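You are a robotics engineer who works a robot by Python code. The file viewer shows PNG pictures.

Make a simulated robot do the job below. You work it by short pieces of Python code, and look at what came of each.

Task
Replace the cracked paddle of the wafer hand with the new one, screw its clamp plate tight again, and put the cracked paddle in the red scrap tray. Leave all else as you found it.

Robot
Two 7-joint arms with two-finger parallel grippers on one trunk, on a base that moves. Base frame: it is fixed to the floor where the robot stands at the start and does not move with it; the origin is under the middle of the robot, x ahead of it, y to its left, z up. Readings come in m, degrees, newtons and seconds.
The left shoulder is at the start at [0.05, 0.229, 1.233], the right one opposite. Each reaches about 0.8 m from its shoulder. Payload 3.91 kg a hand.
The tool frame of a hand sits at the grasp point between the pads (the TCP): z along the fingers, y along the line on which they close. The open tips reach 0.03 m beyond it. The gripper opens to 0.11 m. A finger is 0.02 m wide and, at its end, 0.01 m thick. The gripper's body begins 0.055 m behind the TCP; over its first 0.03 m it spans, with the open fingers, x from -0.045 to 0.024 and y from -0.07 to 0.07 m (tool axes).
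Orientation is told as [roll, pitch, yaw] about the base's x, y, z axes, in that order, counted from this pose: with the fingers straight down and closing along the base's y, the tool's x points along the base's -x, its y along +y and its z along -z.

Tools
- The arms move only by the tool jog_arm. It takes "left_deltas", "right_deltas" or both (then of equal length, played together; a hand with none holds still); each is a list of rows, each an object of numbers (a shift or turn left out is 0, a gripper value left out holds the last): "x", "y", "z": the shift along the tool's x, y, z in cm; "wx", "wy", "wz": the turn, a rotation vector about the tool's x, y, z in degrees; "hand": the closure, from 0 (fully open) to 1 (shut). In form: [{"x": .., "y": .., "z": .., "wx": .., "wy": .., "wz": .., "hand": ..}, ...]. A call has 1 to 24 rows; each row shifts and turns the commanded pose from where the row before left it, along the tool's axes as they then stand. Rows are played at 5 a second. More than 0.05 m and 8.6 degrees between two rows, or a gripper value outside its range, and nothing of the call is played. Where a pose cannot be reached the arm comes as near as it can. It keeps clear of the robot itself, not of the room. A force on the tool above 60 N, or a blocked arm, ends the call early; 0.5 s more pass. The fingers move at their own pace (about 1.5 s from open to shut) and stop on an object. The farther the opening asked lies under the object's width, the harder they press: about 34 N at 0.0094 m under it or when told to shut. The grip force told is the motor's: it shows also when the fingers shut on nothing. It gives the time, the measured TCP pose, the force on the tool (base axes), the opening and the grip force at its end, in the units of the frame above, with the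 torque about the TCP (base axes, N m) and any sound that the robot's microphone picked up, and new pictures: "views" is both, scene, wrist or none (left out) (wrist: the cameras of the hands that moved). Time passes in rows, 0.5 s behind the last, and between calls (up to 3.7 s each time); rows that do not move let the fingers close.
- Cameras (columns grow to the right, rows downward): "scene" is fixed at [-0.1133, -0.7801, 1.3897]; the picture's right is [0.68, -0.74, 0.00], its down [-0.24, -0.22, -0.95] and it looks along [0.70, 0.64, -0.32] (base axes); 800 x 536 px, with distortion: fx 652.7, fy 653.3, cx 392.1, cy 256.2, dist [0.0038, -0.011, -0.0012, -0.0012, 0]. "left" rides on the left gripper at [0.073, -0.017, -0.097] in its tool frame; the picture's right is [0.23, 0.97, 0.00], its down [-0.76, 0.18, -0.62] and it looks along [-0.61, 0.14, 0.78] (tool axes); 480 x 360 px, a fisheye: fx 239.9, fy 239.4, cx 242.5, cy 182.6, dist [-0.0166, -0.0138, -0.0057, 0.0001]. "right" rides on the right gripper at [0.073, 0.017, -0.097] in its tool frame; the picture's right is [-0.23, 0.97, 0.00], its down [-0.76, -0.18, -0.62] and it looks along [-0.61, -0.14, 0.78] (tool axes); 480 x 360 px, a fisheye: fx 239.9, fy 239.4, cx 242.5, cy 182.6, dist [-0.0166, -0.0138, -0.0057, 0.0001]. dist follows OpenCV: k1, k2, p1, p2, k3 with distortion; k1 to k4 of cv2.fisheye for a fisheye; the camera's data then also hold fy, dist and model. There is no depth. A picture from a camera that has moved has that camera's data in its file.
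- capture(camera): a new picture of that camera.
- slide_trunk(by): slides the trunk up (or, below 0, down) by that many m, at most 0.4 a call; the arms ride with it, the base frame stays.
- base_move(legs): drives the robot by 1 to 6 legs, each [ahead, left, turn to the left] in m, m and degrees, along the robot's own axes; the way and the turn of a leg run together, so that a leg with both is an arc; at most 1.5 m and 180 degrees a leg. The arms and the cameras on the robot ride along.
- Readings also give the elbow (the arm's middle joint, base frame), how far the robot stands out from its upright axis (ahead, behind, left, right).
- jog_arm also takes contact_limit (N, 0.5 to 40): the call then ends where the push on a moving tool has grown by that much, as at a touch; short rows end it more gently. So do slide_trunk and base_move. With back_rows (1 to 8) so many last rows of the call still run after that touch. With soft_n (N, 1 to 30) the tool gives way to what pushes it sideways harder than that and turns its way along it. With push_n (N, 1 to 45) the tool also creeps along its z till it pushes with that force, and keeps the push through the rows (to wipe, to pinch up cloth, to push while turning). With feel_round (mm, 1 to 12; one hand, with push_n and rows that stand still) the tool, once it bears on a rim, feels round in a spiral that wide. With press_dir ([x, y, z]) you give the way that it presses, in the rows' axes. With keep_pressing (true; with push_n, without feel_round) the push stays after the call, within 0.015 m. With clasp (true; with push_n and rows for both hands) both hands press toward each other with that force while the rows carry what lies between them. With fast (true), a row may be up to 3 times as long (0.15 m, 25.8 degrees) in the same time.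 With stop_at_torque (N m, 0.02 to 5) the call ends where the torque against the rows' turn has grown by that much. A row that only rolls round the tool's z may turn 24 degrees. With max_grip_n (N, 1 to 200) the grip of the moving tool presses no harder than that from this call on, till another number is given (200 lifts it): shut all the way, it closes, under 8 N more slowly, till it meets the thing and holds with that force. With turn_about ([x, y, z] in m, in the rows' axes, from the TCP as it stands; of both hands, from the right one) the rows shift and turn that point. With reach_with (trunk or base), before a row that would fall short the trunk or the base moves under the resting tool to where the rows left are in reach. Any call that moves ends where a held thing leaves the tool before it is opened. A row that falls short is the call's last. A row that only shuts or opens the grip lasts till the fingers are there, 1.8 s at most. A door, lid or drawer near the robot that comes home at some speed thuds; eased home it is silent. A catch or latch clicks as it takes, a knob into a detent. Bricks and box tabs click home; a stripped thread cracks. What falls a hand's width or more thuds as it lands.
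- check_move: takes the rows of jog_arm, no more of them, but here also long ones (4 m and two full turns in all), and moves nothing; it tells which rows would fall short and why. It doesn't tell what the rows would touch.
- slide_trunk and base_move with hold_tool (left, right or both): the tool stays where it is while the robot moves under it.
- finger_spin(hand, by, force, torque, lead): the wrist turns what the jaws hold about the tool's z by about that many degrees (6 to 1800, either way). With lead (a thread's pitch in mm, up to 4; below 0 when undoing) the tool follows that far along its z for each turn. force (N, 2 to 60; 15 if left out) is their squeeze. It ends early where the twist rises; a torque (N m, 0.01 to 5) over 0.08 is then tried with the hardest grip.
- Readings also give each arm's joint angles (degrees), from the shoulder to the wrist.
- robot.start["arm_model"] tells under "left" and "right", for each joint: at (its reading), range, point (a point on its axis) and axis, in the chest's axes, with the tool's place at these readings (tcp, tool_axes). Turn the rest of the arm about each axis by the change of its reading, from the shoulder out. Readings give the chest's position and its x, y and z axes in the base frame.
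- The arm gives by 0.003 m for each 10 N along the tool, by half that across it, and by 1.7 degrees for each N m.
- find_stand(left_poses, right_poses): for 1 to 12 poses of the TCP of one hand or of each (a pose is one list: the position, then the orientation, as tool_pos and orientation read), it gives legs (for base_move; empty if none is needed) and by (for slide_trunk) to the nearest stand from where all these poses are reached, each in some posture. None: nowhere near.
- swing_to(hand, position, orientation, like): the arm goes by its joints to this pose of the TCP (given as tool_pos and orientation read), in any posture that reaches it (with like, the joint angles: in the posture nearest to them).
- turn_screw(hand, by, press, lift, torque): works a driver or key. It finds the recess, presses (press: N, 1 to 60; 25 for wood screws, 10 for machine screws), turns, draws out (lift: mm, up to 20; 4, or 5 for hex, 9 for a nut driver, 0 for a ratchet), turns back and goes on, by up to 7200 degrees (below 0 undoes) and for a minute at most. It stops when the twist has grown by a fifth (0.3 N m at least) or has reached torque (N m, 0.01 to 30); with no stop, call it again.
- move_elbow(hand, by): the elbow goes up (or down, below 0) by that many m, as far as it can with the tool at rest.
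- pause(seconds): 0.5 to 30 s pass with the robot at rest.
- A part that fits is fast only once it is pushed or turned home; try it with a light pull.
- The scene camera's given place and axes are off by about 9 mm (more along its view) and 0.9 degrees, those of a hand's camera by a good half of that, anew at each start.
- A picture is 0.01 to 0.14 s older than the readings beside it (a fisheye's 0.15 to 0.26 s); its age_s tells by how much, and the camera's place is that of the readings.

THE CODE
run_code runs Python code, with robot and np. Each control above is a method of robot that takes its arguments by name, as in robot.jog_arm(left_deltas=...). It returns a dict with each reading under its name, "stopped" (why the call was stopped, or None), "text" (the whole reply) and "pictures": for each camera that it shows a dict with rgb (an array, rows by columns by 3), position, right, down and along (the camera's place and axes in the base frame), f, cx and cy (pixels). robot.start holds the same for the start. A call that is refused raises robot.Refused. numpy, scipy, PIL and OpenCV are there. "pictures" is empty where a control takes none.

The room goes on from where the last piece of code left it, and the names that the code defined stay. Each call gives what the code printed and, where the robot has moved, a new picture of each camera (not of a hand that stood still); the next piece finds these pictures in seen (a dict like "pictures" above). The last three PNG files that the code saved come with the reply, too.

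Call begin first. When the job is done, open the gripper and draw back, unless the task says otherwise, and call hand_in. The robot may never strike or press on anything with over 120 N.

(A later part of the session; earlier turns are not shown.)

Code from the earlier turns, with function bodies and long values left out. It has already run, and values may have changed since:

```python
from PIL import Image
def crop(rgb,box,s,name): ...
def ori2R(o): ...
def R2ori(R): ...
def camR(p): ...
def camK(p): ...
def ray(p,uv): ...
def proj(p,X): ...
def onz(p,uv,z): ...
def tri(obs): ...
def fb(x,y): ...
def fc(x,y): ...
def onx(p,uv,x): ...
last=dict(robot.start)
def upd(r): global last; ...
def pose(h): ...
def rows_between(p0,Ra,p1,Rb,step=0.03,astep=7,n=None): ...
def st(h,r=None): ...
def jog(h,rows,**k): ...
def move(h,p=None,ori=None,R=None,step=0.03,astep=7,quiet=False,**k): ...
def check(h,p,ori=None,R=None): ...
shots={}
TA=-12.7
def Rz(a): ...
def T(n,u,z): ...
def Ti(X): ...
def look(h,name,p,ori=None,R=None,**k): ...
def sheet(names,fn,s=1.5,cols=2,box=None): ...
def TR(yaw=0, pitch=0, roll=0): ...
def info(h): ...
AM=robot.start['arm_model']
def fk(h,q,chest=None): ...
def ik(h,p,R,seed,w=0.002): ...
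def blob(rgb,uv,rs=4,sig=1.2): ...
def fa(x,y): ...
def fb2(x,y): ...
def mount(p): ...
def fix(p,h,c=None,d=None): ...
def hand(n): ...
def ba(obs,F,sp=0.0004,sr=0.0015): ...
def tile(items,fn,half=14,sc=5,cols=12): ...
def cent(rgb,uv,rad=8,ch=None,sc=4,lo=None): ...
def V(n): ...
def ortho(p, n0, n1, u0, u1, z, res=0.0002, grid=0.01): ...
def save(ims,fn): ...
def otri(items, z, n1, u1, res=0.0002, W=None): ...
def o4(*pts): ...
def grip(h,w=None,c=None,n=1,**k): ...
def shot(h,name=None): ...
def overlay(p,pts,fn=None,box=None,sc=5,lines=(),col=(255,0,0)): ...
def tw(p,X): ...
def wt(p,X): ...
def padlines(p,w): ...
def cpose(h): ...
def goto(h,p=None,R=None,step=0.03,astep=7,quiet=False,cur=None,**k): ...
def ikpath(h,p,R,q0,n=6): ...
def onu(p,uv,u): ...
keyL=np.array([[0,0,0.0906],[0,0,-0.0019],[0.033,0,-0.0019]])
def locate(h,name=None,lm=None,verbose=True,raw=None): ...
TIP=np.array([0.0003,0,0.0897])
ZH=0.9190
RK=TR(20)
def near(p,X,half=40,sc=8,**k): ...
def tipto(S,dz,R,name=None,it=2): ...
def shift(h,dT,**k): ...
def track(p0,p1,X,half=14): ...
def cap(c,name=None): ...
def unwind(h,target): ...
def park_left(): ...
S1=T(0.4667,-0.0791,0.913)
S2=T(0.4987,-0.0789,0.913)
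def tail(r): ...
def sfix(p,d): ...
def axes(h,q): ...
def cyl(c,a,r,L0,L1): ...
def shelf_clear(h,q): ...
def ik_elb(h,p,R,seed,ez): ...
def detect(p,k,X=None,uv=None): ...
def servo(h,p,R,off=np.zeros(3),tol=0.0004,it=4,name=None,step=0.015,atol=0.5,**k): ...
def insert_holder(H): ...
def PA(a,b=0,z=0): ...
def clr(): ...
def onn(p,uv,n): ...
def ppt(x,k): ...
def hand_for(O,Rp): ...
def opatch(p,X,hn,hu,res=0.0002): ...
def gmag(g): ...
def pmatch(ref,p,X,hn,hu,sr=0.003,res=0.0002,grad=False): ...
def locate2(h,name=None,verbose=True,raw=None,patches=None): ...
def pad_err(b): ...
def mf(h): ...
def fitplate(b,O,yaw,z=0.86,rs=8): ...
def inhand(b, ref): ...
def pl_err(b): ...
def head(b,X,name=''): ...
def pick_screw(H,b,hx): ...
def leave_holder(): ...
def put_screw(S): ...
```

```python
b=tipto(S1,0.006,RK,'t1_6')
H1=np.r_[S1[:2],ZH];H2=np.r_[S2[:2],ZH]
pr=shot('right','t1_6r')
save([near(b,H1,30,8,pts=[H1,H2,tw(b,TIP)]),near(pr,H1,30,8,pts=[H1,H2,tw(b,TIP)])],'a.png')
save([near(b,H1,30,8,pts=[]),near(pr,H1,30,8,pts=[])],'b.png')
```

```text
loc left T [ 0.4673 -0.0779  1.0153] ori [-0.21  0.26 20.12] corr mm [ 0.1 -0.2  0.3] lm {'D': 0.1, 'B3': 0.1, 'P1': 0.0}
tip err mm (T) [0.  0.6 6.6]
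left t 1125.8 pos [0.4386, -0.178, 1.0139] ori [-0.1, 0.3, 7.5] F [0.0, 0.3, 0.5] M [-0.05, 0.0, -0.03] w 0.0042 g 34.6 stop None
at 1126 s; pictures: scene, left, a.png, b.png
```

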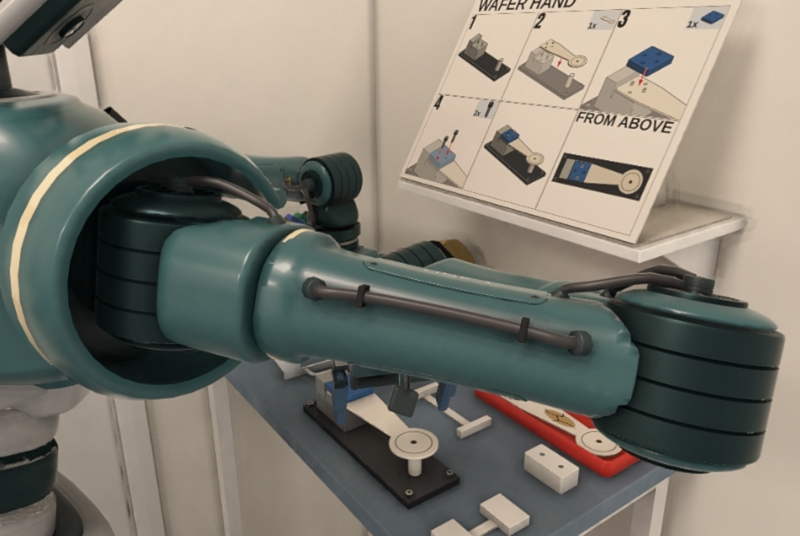

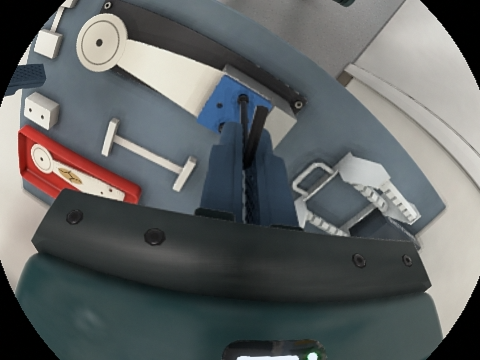

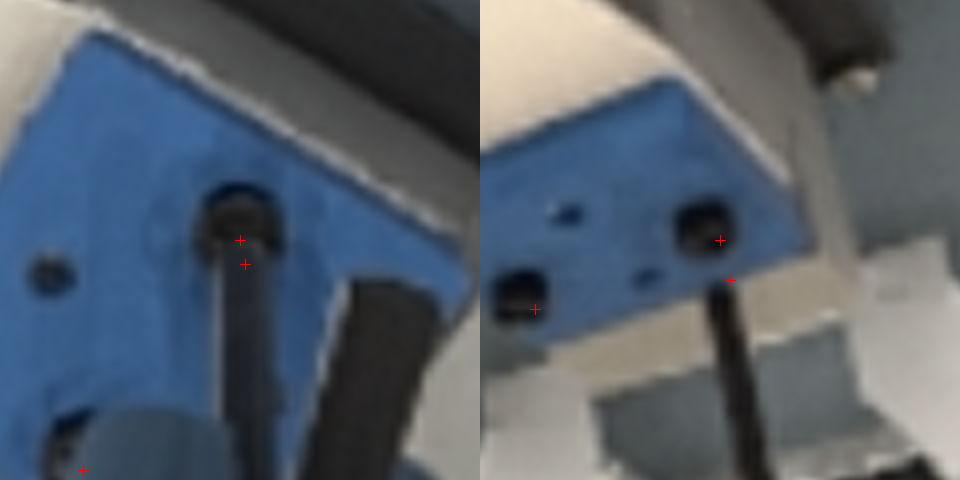

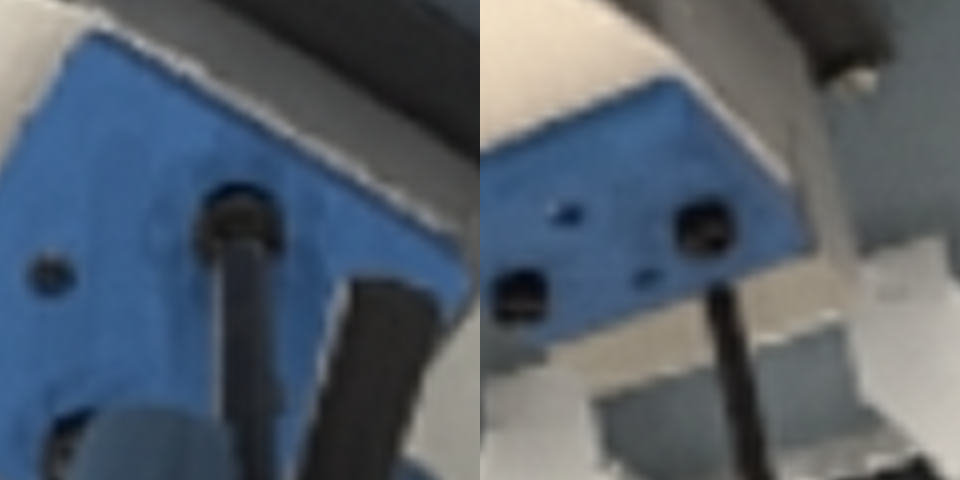

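```python
r=robot.turn_screw(hand='left',by=360,press=10,lift=5); upd(r); st('left'); info('left'); print(r['text'])
```

```text
left t 1196.9 pos [0.4398, -0.1791, 1.0098] ori [-1.2, 0.9, -30.7] F [-0.3, 0.1, -0.6] M [0.03, 0.0, 0.06] w 0.0042 g 34.2 stop None
   q [85.9, 14.4, -91.7, 101.6, -93.1, 87.6, -123.4] elbow(T) [0.3734 0.2093 1.2092] chest z 1.2331
time_s: 1196.9
left_tool_pos: [0.4398, -0.1791, 1.0098]
left_orientation: [-1.2, 0.9, -30.7]
left_ft_force: [-0.3, 0.1, -0.6]
left_moment: [0.03, 0.0, 0.06]
left_width: 0.0042
left_grasp_force: 34.2
left_joint angles: [85.9, 14.4, -91.7, 101.6, -93.1, 87.6, -123.4]
left_elbow: [0.4103, 0.1221, 1.2092]
right_tool_pos: [0.3841, -0.3289, 0.9852]
right_orientation: [0.5, -25.3, 54.9]
right_ft_force: [0.4, 0.2, 0.0]
right_moment: [0.03, -0.03, 0.01]
right_width: 0.1102
right_grasp_force: 0.0
right_joint angles: [78.5, 68.4, -96.9, 140.1, -114.8, 58.1, -159.0]
right_elbow: [0.2334, -0.6741, 1.2023]
trunk travel left (down, up): [-0.453, 0.05]
robot x, y, heading: [0.0552, -0.1638, -0.1]
stands out: [0.436, 0.295, 0.336, 0.568]
chest position: [0.0548, -0.1641, 1.2331]
chest axes: [[1.0, -0.0015, 0.0], [0.0015, 1.0, 0.0], [0.0, 0.0, 1.0]]
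turned: 359.0
at 1197 s; pictures: scene, left
```

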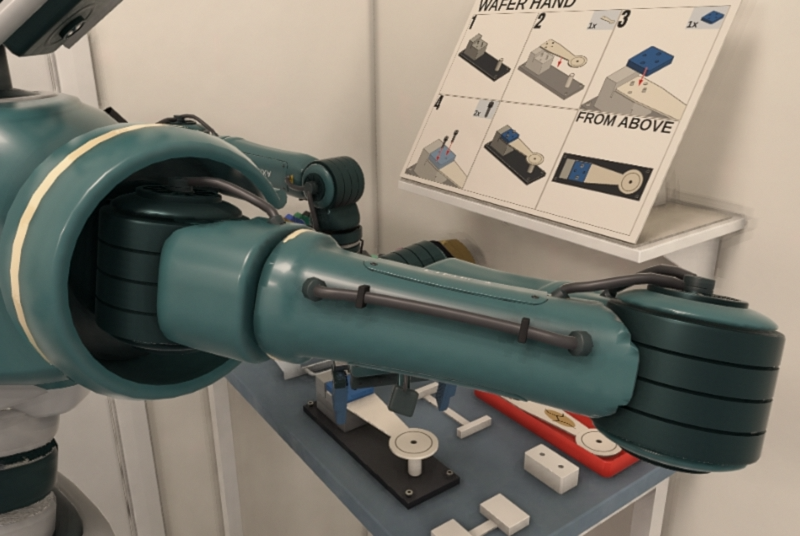

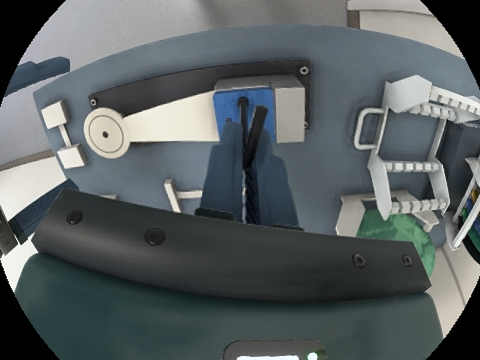

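```python
b=locate('left','t1_a'); print('tip',np.round(Ti(tw(b,TIP)-H1)*1000,1))
pr2=shot('right','t1_ar')
save([near(b,H1,30,8,pts=[]),near(pr2,H1,30,8,pts=[])],'b.png')
save([near(pr,H1,20,12,pts=[]),near(pr2,H1,20,12,pts=[])],'a.png')
print(r.keys())
```

```text
loc left T [ 0.4684 -0.0774  1.0102] ori [ -1.28   0.87 -18.03] corr mm [0.1 0.1 0.3] lm {'D': 0.2, 'B1': 0.1, 'B3': 0.0}
tip [-0.5  0.3  1.5]
Traceback (most recent call last):
  File "code111", line 4, in <module>
    save([near(b,H1,30,8,pts=[]),near(pr2,H1,30,8,pts=[])],'b.png')
    ~~~~^^^^^^^^^^^^^^^^^^^^^^^^^^^^^^^^^^^^^^^^^^^^^^^^^^^^^^^^^^^
  File "code23", line 21, in save
    def save(ims,fn): Image.fromarray(np.hstack(ims) if isinstance(ims,list) else ims).save(fn)
                                      ~~~~~~~~~^^^^^
ValueError: all the input array dimensions except for the concatenation axis must match exactly, but along dimension 0, the array at index 0 has size 479 and the array at index 1 has size 480
at 1198 s; pictures: scene
```

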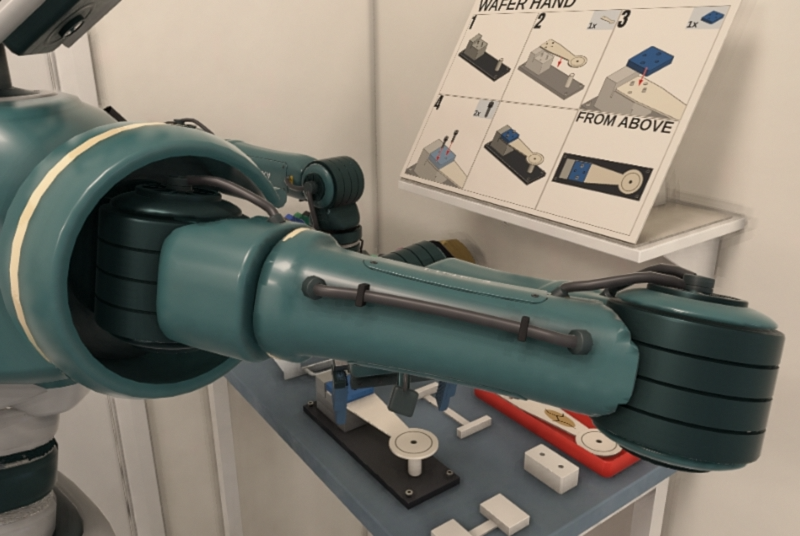

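```python
def save(ims,fn):
    if isinstance(ims,list):
        h=min(i.shape[0] for i in ims); ims=np.hstack([i[:h] for i in ims])
    Image.fromarray(ims).save(fn)
def gam(im,g=0.55): return (255*(im/255.)**g).astype(np.uint8)
save([gam(near(b,H1,30,8,pts=[])),gam(near(pr2,H1,30,8,pts=[]))],'b.png')
Hm=(H1+H2)/2
save([gam(near(pr,Hm,22,12,pts=[])),gam(near(pr2,Hm,22,12,pts=[]))],'a.png')
print(r.keys())
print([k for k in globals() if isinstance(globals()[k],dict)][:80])
```

```text
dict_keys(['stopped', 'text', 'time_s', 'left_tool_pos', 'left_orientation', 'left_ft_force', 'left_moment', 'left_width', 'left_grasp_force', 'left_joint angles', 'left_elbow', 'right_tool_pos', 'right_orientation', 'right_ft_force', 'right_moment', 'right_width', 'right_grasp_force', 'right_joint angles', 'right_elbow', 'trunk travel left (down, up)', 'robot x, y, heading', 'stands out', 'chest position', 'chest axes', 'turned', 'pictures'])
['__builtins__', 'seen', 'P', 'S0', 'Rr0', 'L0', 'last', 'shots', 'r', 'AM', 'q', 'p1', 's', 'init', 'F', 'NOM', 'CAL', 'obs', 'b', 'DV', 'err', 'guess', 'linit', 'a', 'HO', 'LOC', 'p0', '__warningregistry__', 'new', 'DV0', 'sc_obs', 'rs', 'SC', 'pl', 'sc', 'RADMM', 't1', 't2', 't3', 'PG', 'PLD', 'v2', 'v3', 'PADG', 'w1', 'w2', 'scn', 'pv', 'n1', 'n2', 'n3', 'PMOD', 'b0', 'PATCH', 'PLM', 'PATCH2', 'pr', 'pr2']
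at 1198 s; pictures: b.png, a.png
```

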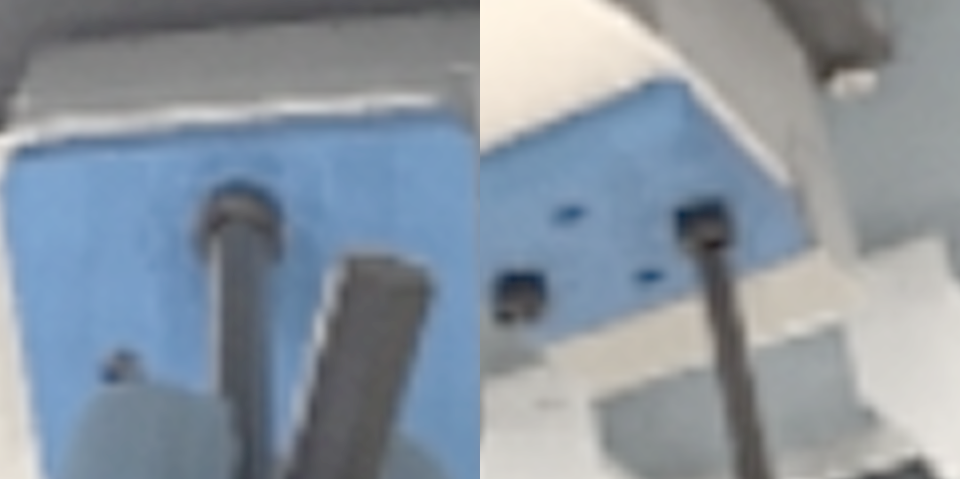

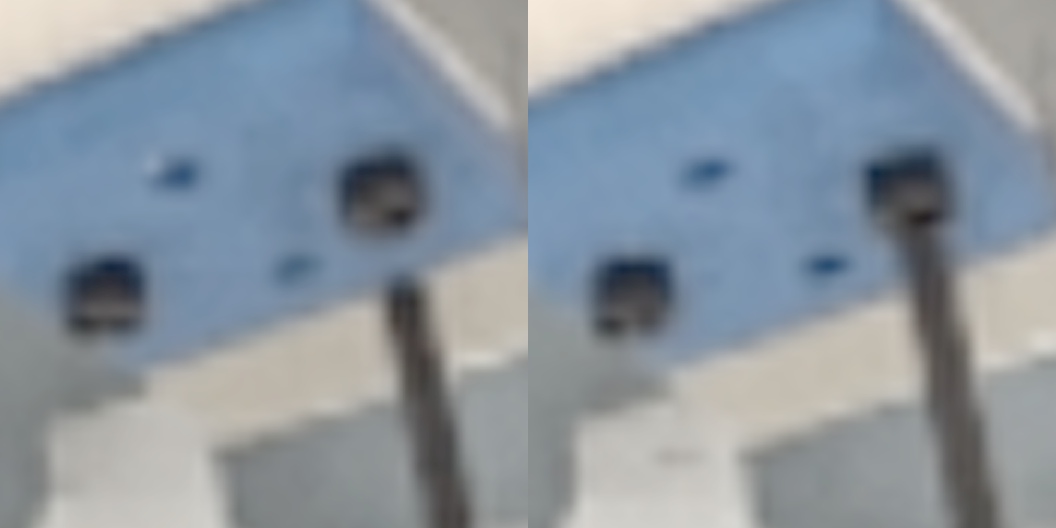

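```python
def mfm(h,s=1.0):
    r=robot.pause(seconds=s); upd(r); return np.array(r[h+'_ft_force']),np.array(r[h+'_moment'])
print(mfm('left'))
r=jog('left',[dict(z=0.1)]*7+[{}],contact_limit=5); st('left')
b=locate('left'); print('tip',np.round(Ti(tw(b,TIP)-H1)*1000,1)); print(mfm('left'))
```

```text
(array([ 0. , -0.2, -0.2]), array([0.  , 0.02, 0.03]))
left t 1200.2 pos [0.4383, -0.1782, 1.0071] ori [-1.2, 0.9, -30.7] F [0.1, 0.1, -0.2] M [0.02, -0.02, 0.0] w 0.0042 g 33.7 stop stopped in row 6 (left hand): the force on the tool changed by as much as was asked; the commanded pose now lies on the row's line, as far along as the tool got
  loc left T [ 0.4684 -0.0773  1.0072] ori [ -1.29   0.82 -18.02] corr mm [ 0.9 -0.3  0.5] lm {'D': 0.2, 'B1': 0.1, 'B3': 0.0}
tip [-0.5  0.4 -1.4]
(array([-0.2, -0.9, -0.2]), array([-0.01, -0.02,  0.01]))
at 1202 s; pictures: scene
```

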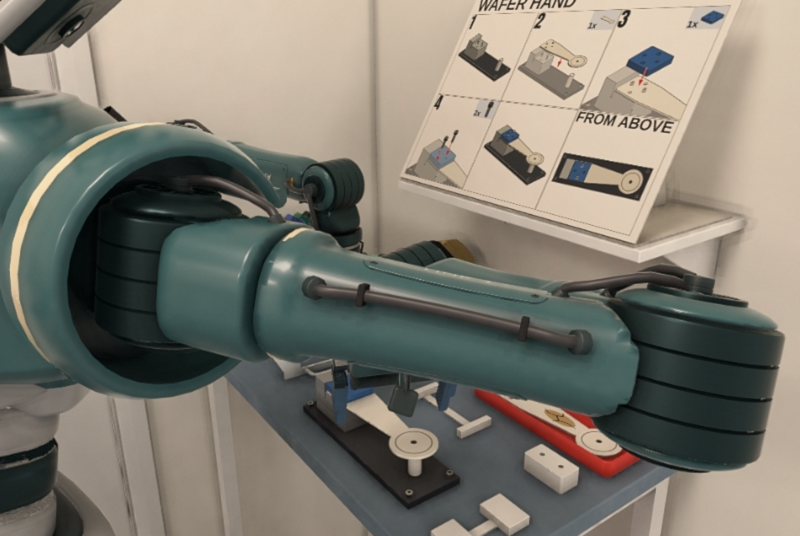

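```python
r=jog('left',[{}]*4,push_n=8,keep_pressing=True); st('left')
b=locate('left',verbose=False); print('tip',np.round(Ti(tw(b,TIP)-H1)*1000,1))
for i in range(4):
    r=jog('left',[dict(wz=2.5)]*2+[{}],stop_at_torque=0.4); st('left')
    if r['stopped']: break
b=locate('left',verbose=False); print('tip',np.round(Ti(tw(b,TIP)-H1)*1000,1))
```

```text
left t 1202.8 pos [0.4382, -0.1782, 1.007] ori [-1.2, 0.7, -30.6] F [-0.6, 0.8, 7.8] M [0.05, 0.06, -0.01] w 0.0042 g 33.8 stop None
tip [-0.5  0.3 -1.5]
left t 1204.3 pos [0.4412, -0.1787, 1.0069] ori [-1.3, 0.7, -35.6] F [-0.3, 0.9, 6.0] M [0.04, 0.02, -0.04] w 0.0042 g 34.2 stop None
left t 1205.2 pos [0.4402, -0.1777, 1.0044] ori [-1.5, 0.7, -40.3] F [0.8, 0.5, 2.4] M [0.03, 0.0, 0.0] w 0.0042 g 34.5 stop None
left t 1205.9 pos [0.4402, -0.1778, 1.0044] ori [-1.5, 0.7, -45.5] F [0.5, 0.7, 2.6] M [0.04, -0.02, 0.01] w 0.0042 g 33.8 stop None
left t 1206.6 pos [0.44, -0.178, 1.0044] ori [-1.5, 0.7, -50.3] F [-0.8, 0.0, 2.1] M [0.06, -0.05, 0.12] w 0.0042 g 34.1 stop None
tip [-0.2  0.5 -4.3]
at 1207 s; pictures: scene, left
```

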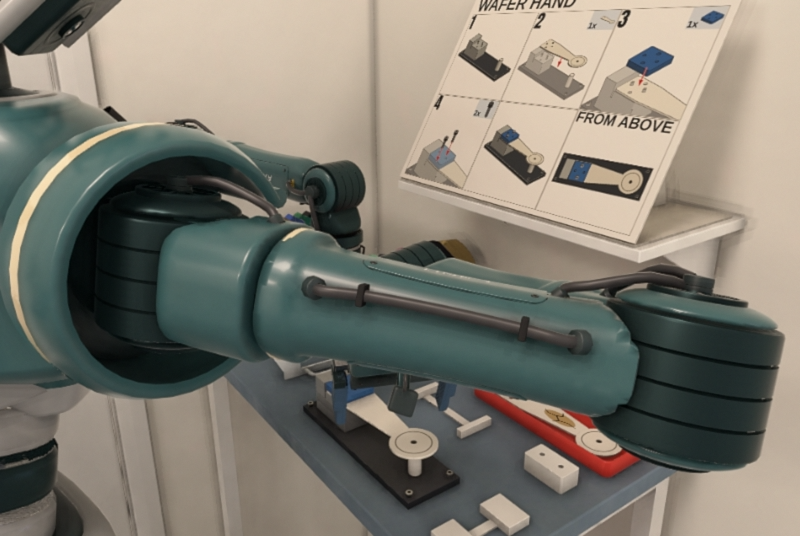

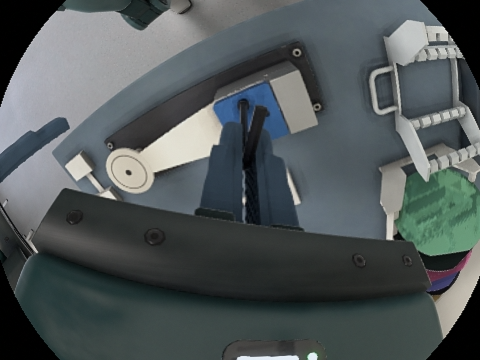

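```python
print([ (j['range']) for j in AM['left']['joints']] if 'joints' in AM['left'] else AM['left'])
info('left')
for i in range(3):
    r=jog('left',[dict(wz=2.5)]*2+[{}],stop_at_torque=0.4); st('left')
    if r['stopped']: break
info('left'); mf('left')
```

```text
{'at': [107.25, 7.5, -110.41, 93.49, -73.19, 71.67, -99.74], 'range': [[-66.0, 170.0], [-23.0, 147.0], [-147.0, 147.0], [2.0, 144.0], [-164.0, 164.0], [-115.0, 115.0], [-172.0, 172.0]], 'point': [[0.05, 0.1646, 0.0], [0.05, 0.229, 0.0], [0.1381, 0.2411, 0.0273], [0.3479, 0.2509, 0.0852], [0.3827, 0.1625, 0.0605], [0.4157, -0.0283, -0.0036], [0.4158, -0.0283, -0.0586]], 'axis': [[0.0, -1.0, 0.0], [-0.2965, 0.0, 0.955], [-0.9469, -0.1305, -0.294], [0.2344, 0.3458, -0.9086], [-0.1621, 0.9354, 0.3142], [0.9854, 0.1705, 0.0007], [-0.0008, 0.0001, 1.0]], 'slides': [False, False, False, False, False, False, False], 'tcp': [0.4159, -0.0283, -0.1936], 'tool_axes': [[-1.0, -0.0013, -0.0008], [-0.0013, 1.0, -0.0001], [0.0008, -0.0001, -1.0]]}
   q [84.5, 14.2, -91.2, 101.1, -94.2, 88.1, -143.3] elbow(T) [0.373  0.2079 1.2056] chest z 1.2343
left t 1208.0 pos [0.44, -0.1775, 1.0044] ori [-1.7, 0.2, -55.3] F [-0.5, -1.1, 3.9] M [0.06, -0.03, 0.21] w 0.0042 g 34.3 stop None
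left t 1208.7 pos [0.4399, -0.1778, 1.0044] ori [-1.4, 0.2, -60.1] F [0.4, -0.7, 2.8] M [0.02, -0.08, 0.18] w 0.0042 g 34.0 stop None
left t 1209.4 pos [0.4399, -0.1779, 1.0044] ori [-1.5, 0.1, -65.1] F [-0.8, -0.6, 2.8] M [0.01, -0.06, 0.2] w 0.0043 g 33.9 stop None
   q [84.8, 14.3, -91.5, 101.2, -94.1, 87.8, -158.0] elbow(T) [0.374  0.2108 1.205 ] chest z 1.2343
  mean F (n,u,z) [-0.14 -0.28  2.53] M [0.02, 0.0, 0.06]
at 1210 s; pictures: scene, left
```

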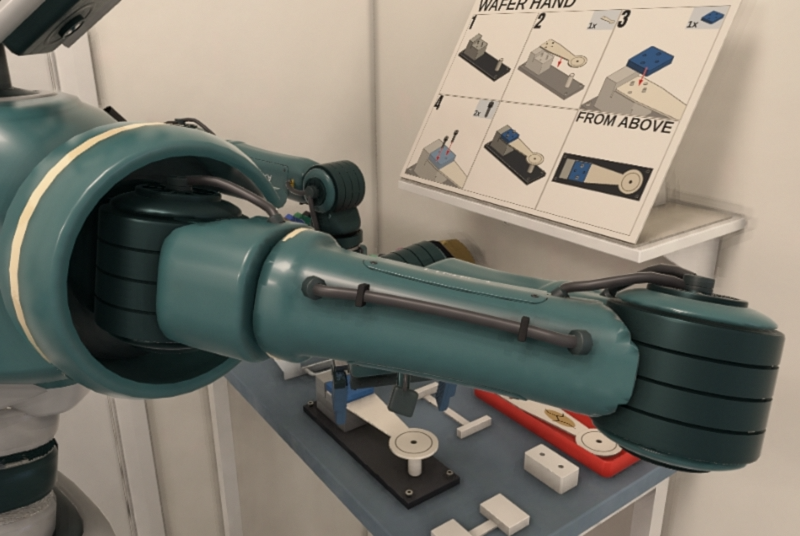

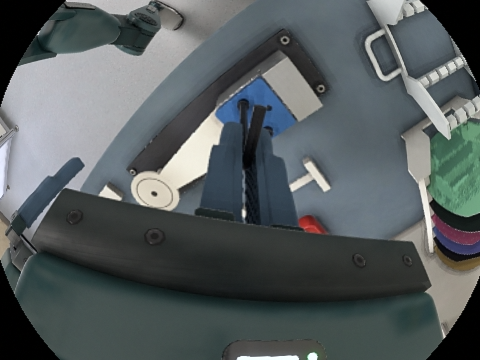

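```python
jog('left',[dict(wz=-2),{}]); 
r=jog('left',[dict(z=-0.3)]*5+[{}]); st('left')
unwind('left',-88)
b=tipto(S1,0.005,RK,'t1_b')
r=robot.turn_screw(hand='left',by=360,press=10,lift=5); upd(r); st('left'); info('left'); tail(r); print(r['stopped'])
b=locate('left',verbose=False); print('tip',np.round(Ti(tw(b,TIP)-H1)*1000,1))
```

```text
left t 1212.3 pos [0.4411, -0.179, 1.0174] ori [-1.5, 0.2, -63.5] F [0.4, 0.1, -1.3] M [0.02, 0.01, 0.0] w 0.0042 g 34.6 stop None
left t 1213.7 pos [0.4402, -0.1778, 1.019] ori [-0.9, 1.5, 4.7] F [0.8, -0.1, -0.6] M [0.01, 0.02, 0.02] w 0.0042 g 33.8 stop None
   q [84.8, 14.8, -89.0, 101.8, -93.5, 89.7, -88.4] elbow(T) [0.3721 0.2114 1.2062] chest z 1.2336
  loc left T [ 0.4666 -0.0793  1.0137] ori [ 0.21 -0.03 20.06] corr mm [-0.1  0.5 -0.3] lm {'D': 0.1, 'B3': 0.1, 'P1': 0.1}
tip err mm (T) [-0.4  0.   5. ]
left t 1216.8 pos [0.4377, -0.18, 1.014] ori [0.2, -0.1, 7.4] F [-0.1, 0.2, -0.6] M [0.0, -0.03, 0.0] w 0.0042 g 33.5 stop None
left t 1241.5 pos [0.4376, -0.1775, 1.0036] ori [-0.8, 0.8, 26.7] F [0.6, 0.0, -0.7] M [0.07, 0.0, 0.05] w 0.0043 g 33.8 stop the grip bears no more twist
   q [83.9, 14.9, -90.7, 102.9, -95.9, 88.0, -65.2] elbow(T) [0.3699 0.2127 1.2013] chest z 1.2334
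turned: 20.0
stopped: the grip bears no more twist
the grip bears no more twist
tip [-0.9 -0.2 -4.8]
at 1242 s; pictures: scene, left
```

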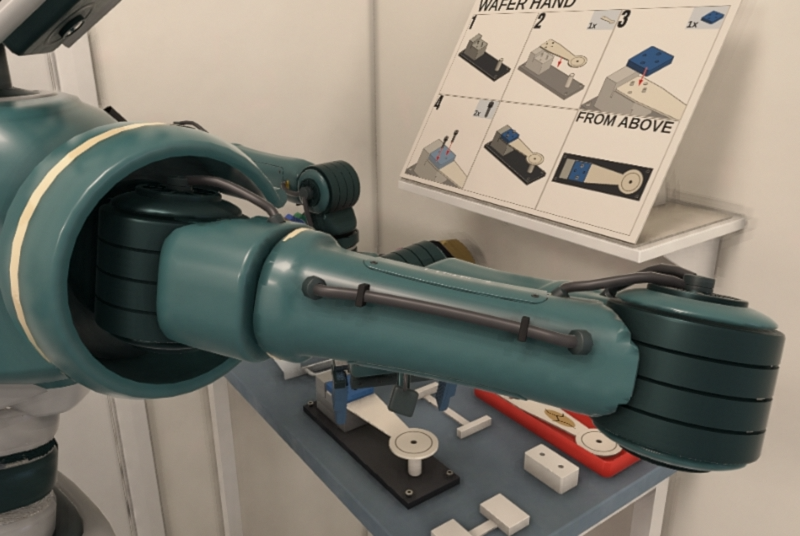

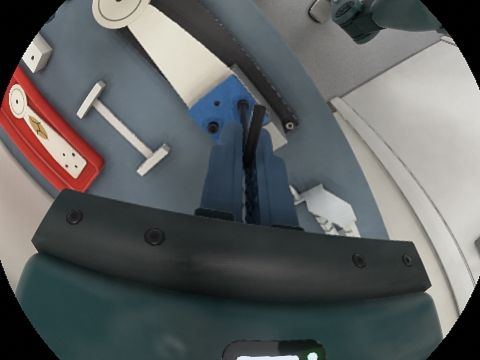

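```python
def keyview(p): return gam(overlay(p,[],box=(225,90,285,175),sc=4))
ims=[keyview(shot('left'))]
r=jog('left',[{}]*3,push_n=6,keep_pressing=True); st('left')
for i in range(8):
    r=jog('left',[dict(wz=2),{}],stop_at_torque=0.5); st('left')
    if i%3==1: ims.append(keyview(seen_p:=fix(cap('left'),'left')))
    if r['stopped'] or last['left_moment'][2]>0.45 or last['left_width']>0.0052: break
ims.append(keyview(shot('left')))
save(ims,'a.png')
```

```text
left t 1243.0 pos [0.4376, -0.1778, 1.0036] ori [-0.8, 0.7, 26.7] F [-0.6, 0.7, 6.5] M [0.13, 0.04, 0.07] w 0.0043 g 33.9 stop None
left t 1243.4 pos [0.438, -0.1782, 1.0044] ori [-0.4, 0.7, 25.0] F [-1.4, 1.2, 6.3] M [0.14, 0.13, 0.18] w 0.0043 g 33.7 stop None
left t 1243.9 pos [0.4377, -0.1781, 1.0044] ori [-0.8, 0.8, 23.7] F [-0.4, 0.4, 6.6] M [0.19, 0.15, 0.25] w 0.0043 g 34.0 stop None
left t 1245.1 pos [0.4378, -0.1778, 1.0044] ori [-0.8, 0.8, 21.2] F [-1.9, -1.5, 6.4] M [0.19, 0.23, 0.28] w 0.0043 g 34.1 stop None
left t 1245.6 pos [0.4382, -0.1779, 1.0044] ori [-0.6, 1.0, 19.3] F [-1.3, -0.1, 6.6] M [0.18, 0.19, 0.25] w 0.0043 g 34.8 stop None
left t 1246.2 pos [0.4372, -0.1787, 1.0037] ori [-0.9, 0.9, 17.1] F [-1.4, -0.7, 6.8] M [0.14, 0.21, 0.34] w 0.0043 g 33.7 stop None
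left t 1247.5 pos [0.4369, -0.1779, 1.0043] ori [-1.1, 0.3, 15.3] F [-0.4, 1.4, 5.9] M [0.15, 0.19, 0.22] w 0.0047 g 33.9 stop None
left t 1248.0 pos [0.437, -0.1781, 1.0043] ori [-0.8, 0.5, 13.4] F [0.3, 0.6, 6.5] M [0.15, 0.15, 0.29] w 0.0047 g 33.6 stop None
left t 1248.5 pos [0.4369, -0.178, 1.0043] ori [-0.9, 0.4, 11.4] F [-0.6, 0.3, 7.0] M [0.23, 0.2, 0.3] w 0.0047 g 33.7 stop None
at 1249 s; pictures: scene, left, a.png
```

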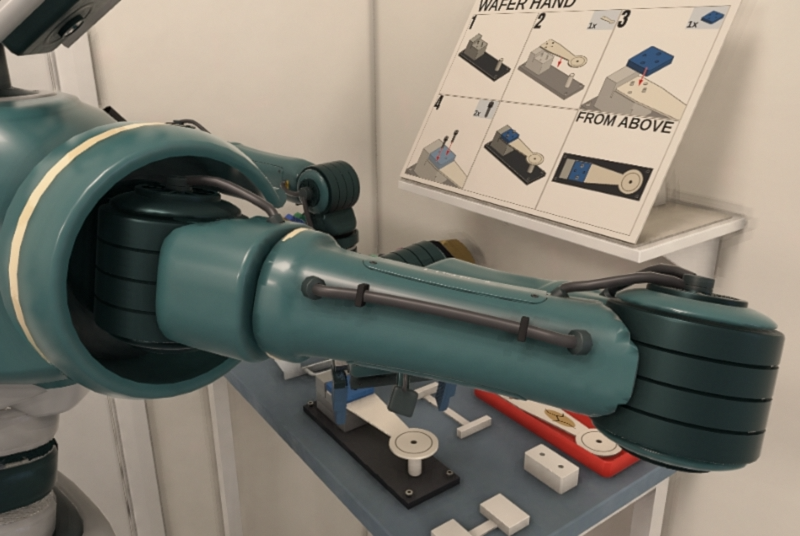

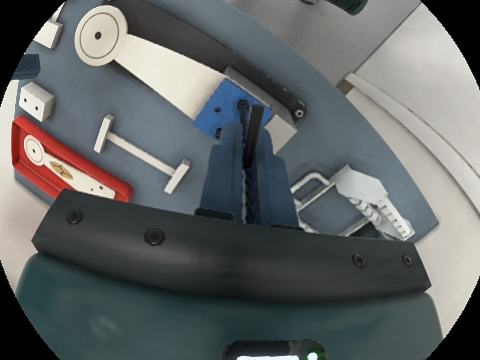

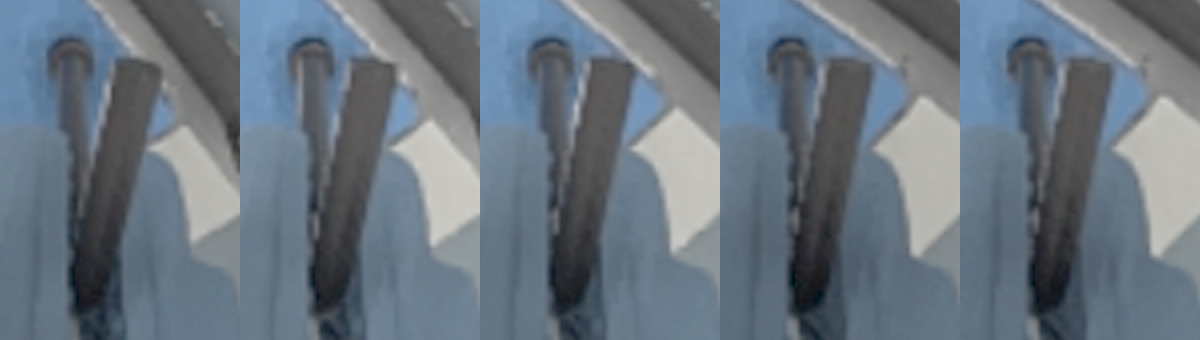

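```python
r=jog('left',[dict(wz=-2),dict(wz=-2),{}]); st('left')
import linecache,re
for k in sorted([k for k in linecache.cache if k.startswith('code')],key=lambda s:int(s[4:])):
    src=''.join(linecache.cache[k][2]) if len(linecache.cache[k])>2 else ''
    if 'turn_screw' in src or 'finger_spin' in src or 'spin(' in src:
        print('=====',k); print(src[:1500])
print(list(shots))
```

```text
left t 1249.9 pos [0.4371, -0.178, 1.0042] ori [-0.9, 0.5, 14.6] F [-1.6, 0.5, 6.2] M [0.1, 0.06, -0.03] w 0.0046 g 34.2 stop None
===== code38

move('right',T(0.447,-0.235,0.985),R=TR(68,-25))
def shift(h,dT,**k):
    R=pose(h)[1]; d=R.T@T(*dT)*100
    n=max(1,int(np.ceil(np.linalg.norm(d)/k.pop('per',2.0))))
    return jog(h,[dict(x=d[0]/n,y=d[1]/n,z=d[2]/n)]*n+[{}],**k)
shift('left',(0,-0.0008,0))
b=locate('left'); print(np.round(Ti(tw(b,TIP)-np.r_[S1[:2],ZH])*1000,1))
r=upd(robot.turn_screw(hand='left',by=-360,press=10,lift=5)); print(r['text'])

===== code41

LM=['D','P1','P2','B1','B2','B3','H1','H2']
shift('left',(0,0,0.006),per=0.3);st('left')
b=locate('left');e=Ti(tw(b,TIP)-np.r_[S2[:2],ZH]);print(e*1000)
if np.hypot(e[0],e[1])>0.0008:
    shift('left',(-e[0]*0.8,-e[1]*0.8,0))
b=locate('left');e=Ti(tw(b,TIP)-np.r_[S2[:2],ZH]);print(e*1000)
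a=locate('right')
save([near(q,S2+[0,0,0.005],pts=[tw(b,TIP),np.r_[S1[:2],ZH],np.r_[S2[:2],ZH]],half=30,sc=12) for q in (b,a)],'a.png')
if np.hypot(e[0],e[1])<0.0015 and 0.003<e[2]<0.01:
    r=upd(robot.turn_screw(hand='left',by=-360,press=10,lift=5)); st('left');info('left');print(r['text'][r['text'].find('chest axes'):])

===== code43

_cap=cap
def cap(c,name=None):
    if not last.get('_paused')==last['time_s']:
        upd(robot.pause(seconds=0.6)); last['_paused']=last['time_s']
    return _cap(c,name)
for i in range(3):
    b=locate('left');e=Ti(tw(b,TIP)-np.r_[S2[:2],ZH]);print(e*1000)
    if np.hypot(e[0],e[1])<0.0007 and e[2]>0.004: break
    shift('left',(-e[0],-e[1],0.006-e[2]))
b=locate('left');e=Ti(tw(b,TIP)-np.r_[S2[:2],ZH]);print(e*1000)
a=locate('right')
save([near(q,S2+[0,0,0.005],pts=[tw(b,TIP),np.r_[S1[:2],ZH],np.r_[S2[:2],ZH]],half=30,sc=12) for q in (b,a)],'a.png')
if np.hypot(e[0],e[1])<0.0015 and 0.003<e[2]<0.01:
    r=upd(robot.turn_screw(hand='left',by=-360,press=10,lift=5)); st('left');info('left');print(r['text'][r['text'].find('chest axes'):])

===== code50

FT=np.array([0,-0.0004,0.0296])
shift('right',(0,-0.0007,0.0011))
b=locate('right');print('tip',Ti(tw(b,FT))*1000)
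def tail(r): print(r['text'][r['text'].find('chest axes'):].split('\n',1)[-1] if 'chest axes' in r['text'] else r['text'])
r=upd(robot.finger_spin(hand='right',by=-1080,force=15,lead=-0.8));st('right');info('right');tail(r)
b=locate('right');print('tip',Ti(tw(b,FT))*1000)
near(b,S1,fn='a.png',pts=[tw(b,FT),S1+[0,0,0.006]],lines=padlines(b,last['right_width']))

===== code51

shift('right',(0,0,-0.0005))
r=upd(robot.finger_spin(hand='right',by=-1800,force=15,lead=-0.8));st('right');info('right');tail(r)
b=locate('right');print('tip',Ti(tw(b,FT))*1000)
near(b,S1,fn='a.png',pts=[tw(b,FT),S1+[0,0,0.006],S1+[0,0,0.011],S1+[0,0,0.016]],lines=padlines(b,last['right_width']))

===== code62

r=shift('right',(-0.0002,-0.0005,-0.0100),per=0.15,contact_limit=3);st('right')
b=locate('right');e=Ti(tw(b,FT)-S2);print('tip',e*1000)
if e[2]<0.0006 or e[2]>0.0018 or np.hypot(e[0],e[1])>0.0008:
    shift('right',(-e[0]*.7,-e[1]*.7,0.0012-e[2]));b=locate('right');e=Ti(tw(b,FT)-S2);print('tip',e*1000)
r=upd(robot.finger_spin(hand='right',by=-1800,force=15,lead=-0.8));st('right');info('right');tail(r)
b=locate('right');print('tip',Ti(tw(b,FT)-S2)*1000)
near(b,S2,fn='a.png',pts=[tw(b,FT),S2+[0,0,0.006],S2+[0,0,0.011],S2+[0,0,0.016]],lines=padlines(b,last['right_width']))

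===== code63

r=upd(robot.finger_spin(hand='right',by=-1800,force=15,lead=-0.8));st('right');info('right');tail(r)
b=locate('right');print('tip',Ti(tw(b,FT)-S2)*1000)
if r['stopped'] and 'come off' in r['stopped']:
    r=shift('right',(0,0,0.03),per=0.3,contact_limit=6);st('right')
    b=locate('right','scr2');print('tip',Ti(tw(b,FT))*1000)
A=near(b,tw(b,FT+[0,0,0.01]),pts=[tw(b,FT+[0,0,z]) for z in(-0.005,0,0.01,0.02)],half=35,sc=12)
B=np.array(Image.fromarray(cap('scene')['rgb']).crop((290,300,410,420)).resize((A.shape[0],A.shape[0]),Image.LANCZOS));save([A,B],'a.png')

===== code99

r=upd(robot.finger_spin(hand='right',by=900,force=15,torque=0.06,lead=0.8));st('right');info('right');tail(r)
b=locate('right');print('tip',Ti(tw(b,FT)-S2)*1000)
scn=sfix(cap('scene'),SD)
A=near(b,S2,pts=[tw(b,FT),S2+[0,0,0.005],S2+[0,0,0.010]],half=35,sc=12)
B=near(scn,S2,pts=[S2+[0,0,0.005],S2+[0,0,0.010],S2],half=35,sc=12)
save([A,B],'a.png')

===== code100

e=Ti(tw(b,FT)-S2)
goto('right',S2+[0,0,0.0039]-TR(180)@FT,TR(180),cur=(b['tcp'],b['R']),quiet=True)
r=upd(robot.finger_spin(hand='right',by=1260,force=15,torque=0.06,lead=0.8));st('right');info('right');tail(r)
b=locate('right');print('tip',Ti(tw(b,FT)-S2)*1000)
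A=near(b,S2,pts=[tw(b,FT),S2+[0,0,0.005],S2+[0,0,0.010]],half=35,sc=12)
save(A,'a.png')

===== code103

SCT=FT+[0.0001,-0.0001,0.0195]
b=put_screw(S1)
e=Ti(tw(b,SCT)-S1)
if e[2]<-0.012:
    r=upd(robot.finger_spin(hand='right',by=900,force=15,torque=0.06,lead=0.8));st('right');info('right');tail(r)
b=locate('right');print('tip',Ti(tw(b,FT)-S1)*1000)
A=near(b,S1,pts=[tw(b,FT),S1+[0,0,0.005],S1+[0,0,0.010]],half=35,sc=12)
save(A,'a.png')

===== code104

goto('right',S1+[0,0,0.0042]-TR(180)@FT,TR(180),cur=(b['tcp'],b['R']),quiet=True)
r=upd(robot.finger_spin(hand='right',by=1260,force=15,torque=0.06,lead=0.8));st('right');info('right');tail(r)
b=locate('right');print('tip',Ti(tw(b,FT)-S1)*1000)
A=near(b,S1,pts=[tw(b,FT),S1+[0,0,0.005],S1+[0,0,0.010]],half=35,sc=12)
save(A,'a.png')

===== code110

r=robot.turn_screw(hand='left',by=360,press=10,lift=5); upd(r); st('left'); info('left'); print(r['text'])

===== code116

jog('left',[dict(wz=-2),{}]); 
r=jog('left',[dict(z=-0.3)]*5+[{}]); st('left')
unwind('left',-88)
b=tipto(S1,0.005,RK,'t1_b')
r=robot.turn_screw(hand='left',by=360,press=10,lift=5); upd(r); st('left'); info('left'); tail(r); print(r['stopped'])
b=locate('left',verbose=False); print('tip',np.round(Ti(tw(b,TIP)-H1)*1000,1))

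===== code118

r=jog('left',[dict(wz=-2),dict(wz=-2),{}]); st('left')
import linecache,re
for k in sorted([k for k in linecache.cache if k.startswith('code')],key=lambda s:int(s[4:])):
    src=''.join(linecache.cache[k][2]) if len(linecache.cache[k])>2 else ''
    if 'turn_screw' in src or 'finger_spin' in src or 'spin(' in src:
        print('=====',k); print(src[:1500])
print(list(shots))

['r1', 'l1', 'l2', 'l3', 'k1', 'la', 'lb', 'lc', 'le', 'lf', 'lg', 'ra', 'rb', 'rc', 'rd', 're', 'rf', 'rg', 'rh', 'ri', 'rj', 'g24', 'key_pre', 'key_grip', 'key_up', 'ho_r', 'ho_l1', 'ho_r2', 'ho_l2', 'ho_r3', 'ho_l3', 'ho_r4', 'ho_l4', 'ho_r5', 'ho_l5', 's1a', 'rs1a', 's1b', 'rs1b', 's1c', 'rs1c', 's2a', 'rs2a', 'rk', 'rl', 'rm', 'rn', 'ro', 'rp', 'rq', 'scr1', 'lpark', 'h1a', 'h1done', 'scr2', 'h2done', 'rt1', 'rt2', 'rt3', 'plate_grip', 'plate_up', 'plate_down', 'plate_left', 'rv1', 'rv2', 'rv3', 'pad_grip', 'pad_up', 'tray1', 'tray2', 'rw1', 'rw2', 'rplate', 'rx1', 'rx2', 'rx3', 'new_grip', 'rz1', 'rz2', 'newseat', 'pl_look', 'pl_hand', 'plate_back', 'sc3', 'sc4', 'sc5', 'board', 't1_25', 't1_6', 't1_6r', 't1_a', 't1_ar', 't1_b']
at 1250 s; pictures: scene, left
```

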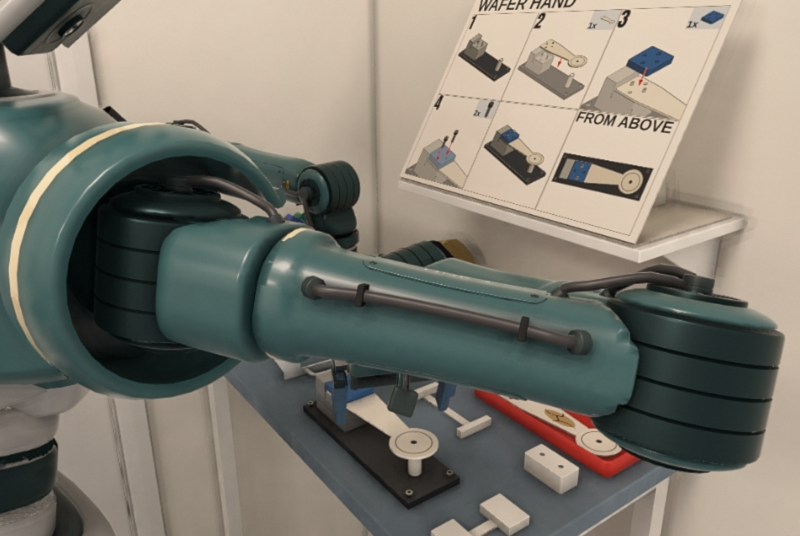

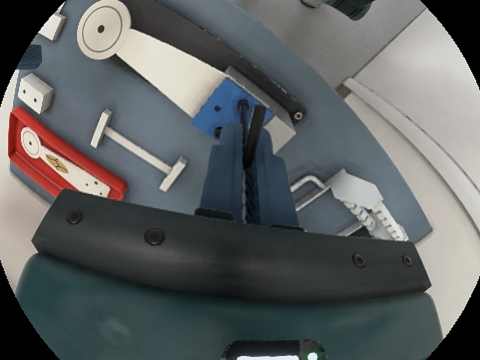

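```python
r=jog('left',[dict(z=-0.3)]*7+[{}]); st('left')
pn=shot('right','t1_cr')
for k in ['rs1a','rs1b','rs1c','rs2a','t1_6r','t1_ar','t1_cr']:
    p=shots[k]; print(k,Ti(p['tcp']),np.round(R2ori(Rz(-TA)@p['R']),1))
ims=[gam(near(locate('right',raw=shots[k],verbose=False),Hm,22,9,pts=[])) for k in ['rs1c','rs2a','t1_6r','t1_cr']]
save(ims,'a.png')
```

```text
left t 1251.8 pos [0.4385, -0.1781, 1.021] ori [-1.0, 0.6, 14.7] F [-0.5, -0.2, 0.1] M [0.01, -0.02, -0.01] w 0.0044 g 34.6 stop None
rs1a [ 0.4709 -0.2406  0.9979] [  0.1 -35.   64.9]
rs1b [ 0.4453 -0.2151  0.9836] [ -0.3 -25.1  65.2]
rs1c [ 0.4465 -0.2352  0.9857] [  0.2 -25.2  67.9]
rs2a [ 0.4464 -0.2352  0.9855] [  0.2 -25.1  67.9]
t1_6r [ 0.4469 -0.2363  0.9849] [  0.5 -25.2  67.5]
t1_ar [ 0.4469 -0.2364  0.985 ] [  0.5 -25.3  67.6]
t1_cr [ 0.4469 -0.2363  0.9849] [  0.5 -25.2  67.6]
at 1252 s; pictures: scene, left, a.png
```

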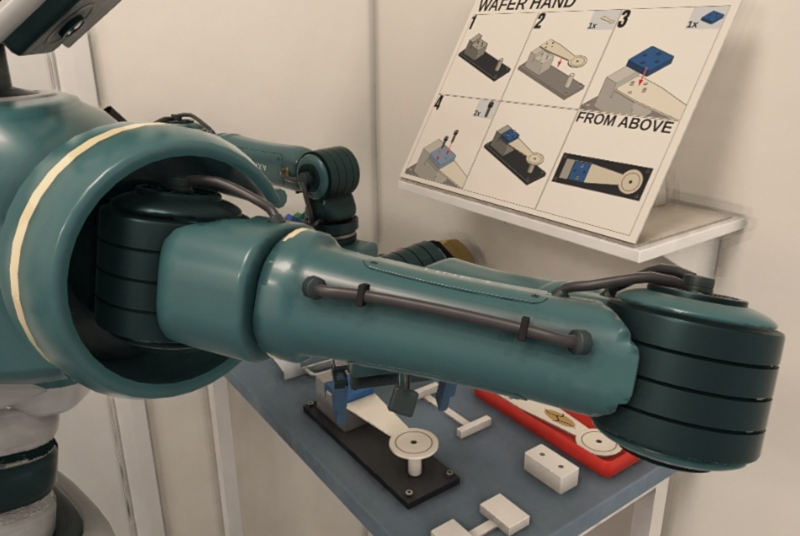

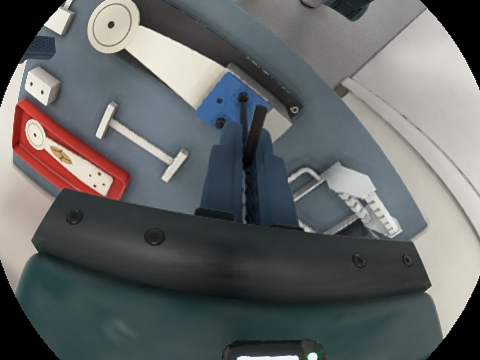

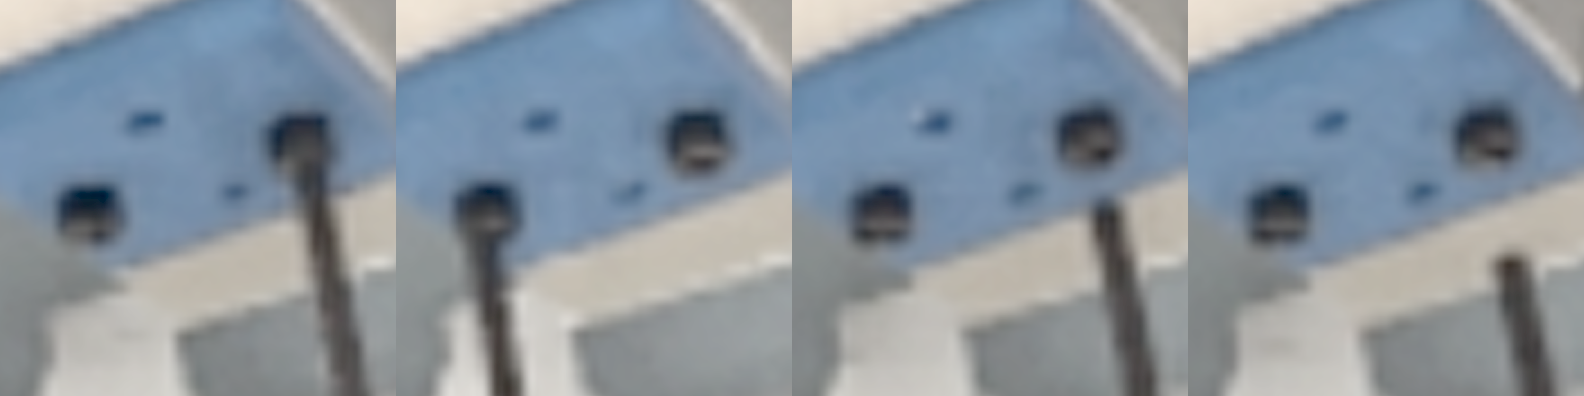

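```python
R2=TR(45)
b=locate('left',verbose=False)
goto('left',np.r_[S2[:2],ZH+0.012]-R2@TIP,R2,step=0.01,cur=(b['tcp'],b['R'])); info('left')
b=tipto(S2,0.004,R2,'t2_4')
pr=locate('right','t2_4r')
save([gam(near(b,H2,30,8,pts=[H1,H2,tw(b,TIP)])),gam(near(pr,H2,30,8,pts=[H1,H2,tw(b,TIP)]))],'a.png')
```

```text
left t 1253.7 pos [0.4696, -0.1875, 1.0204] ori [-0.2, -0.1, 32.2] F [0.1, -0.2, -0.5] M [0.0, 0.0, 0.01] w 0.0044 g 34.5 stop None
   cam-pose T [ 0.4997 -0.0804  1.0194] err mm [ 0.8 -1.7 -1.3] deg [ 0.01 -0.13 -0.27]
   q [85.9, 11.8, -89.5, 94.6, -94.1, 90.0, -65.0] elbow(T) [0.3803 0.1988 1.2127] chest z 1.2326
  loc left T [ 0.4978 -0.0785  1.0125] ori [-0.17 -0.05 45.3 ] corr mm [0.9 0.7 0.1] lm {'B3': 0.1, 'P1': 0.1}
tip err mm (T) [-0.9  0.   3.8]
left t 1256.6 pos [0.468, -0.1861, 1.0126] ori [-0.1, -0.1, 32.6] F [-0.6, -0.6, -0.7] M [0.03, -0.02, -0.03] w 0.0044 g 33.6 stop None
  loc right T [ 0.4468 -0.2374  0.9857] ori [  0.51 -25.24  67.66] corr mm [-0.8  0.3 -0.1] lm {'D': 0.1, 'B1': 0.1, 'B2': 0.1, 'P1': 0.2, 'P2': 0.0}
at 1257 s; pictures: scene, left, a.png
```

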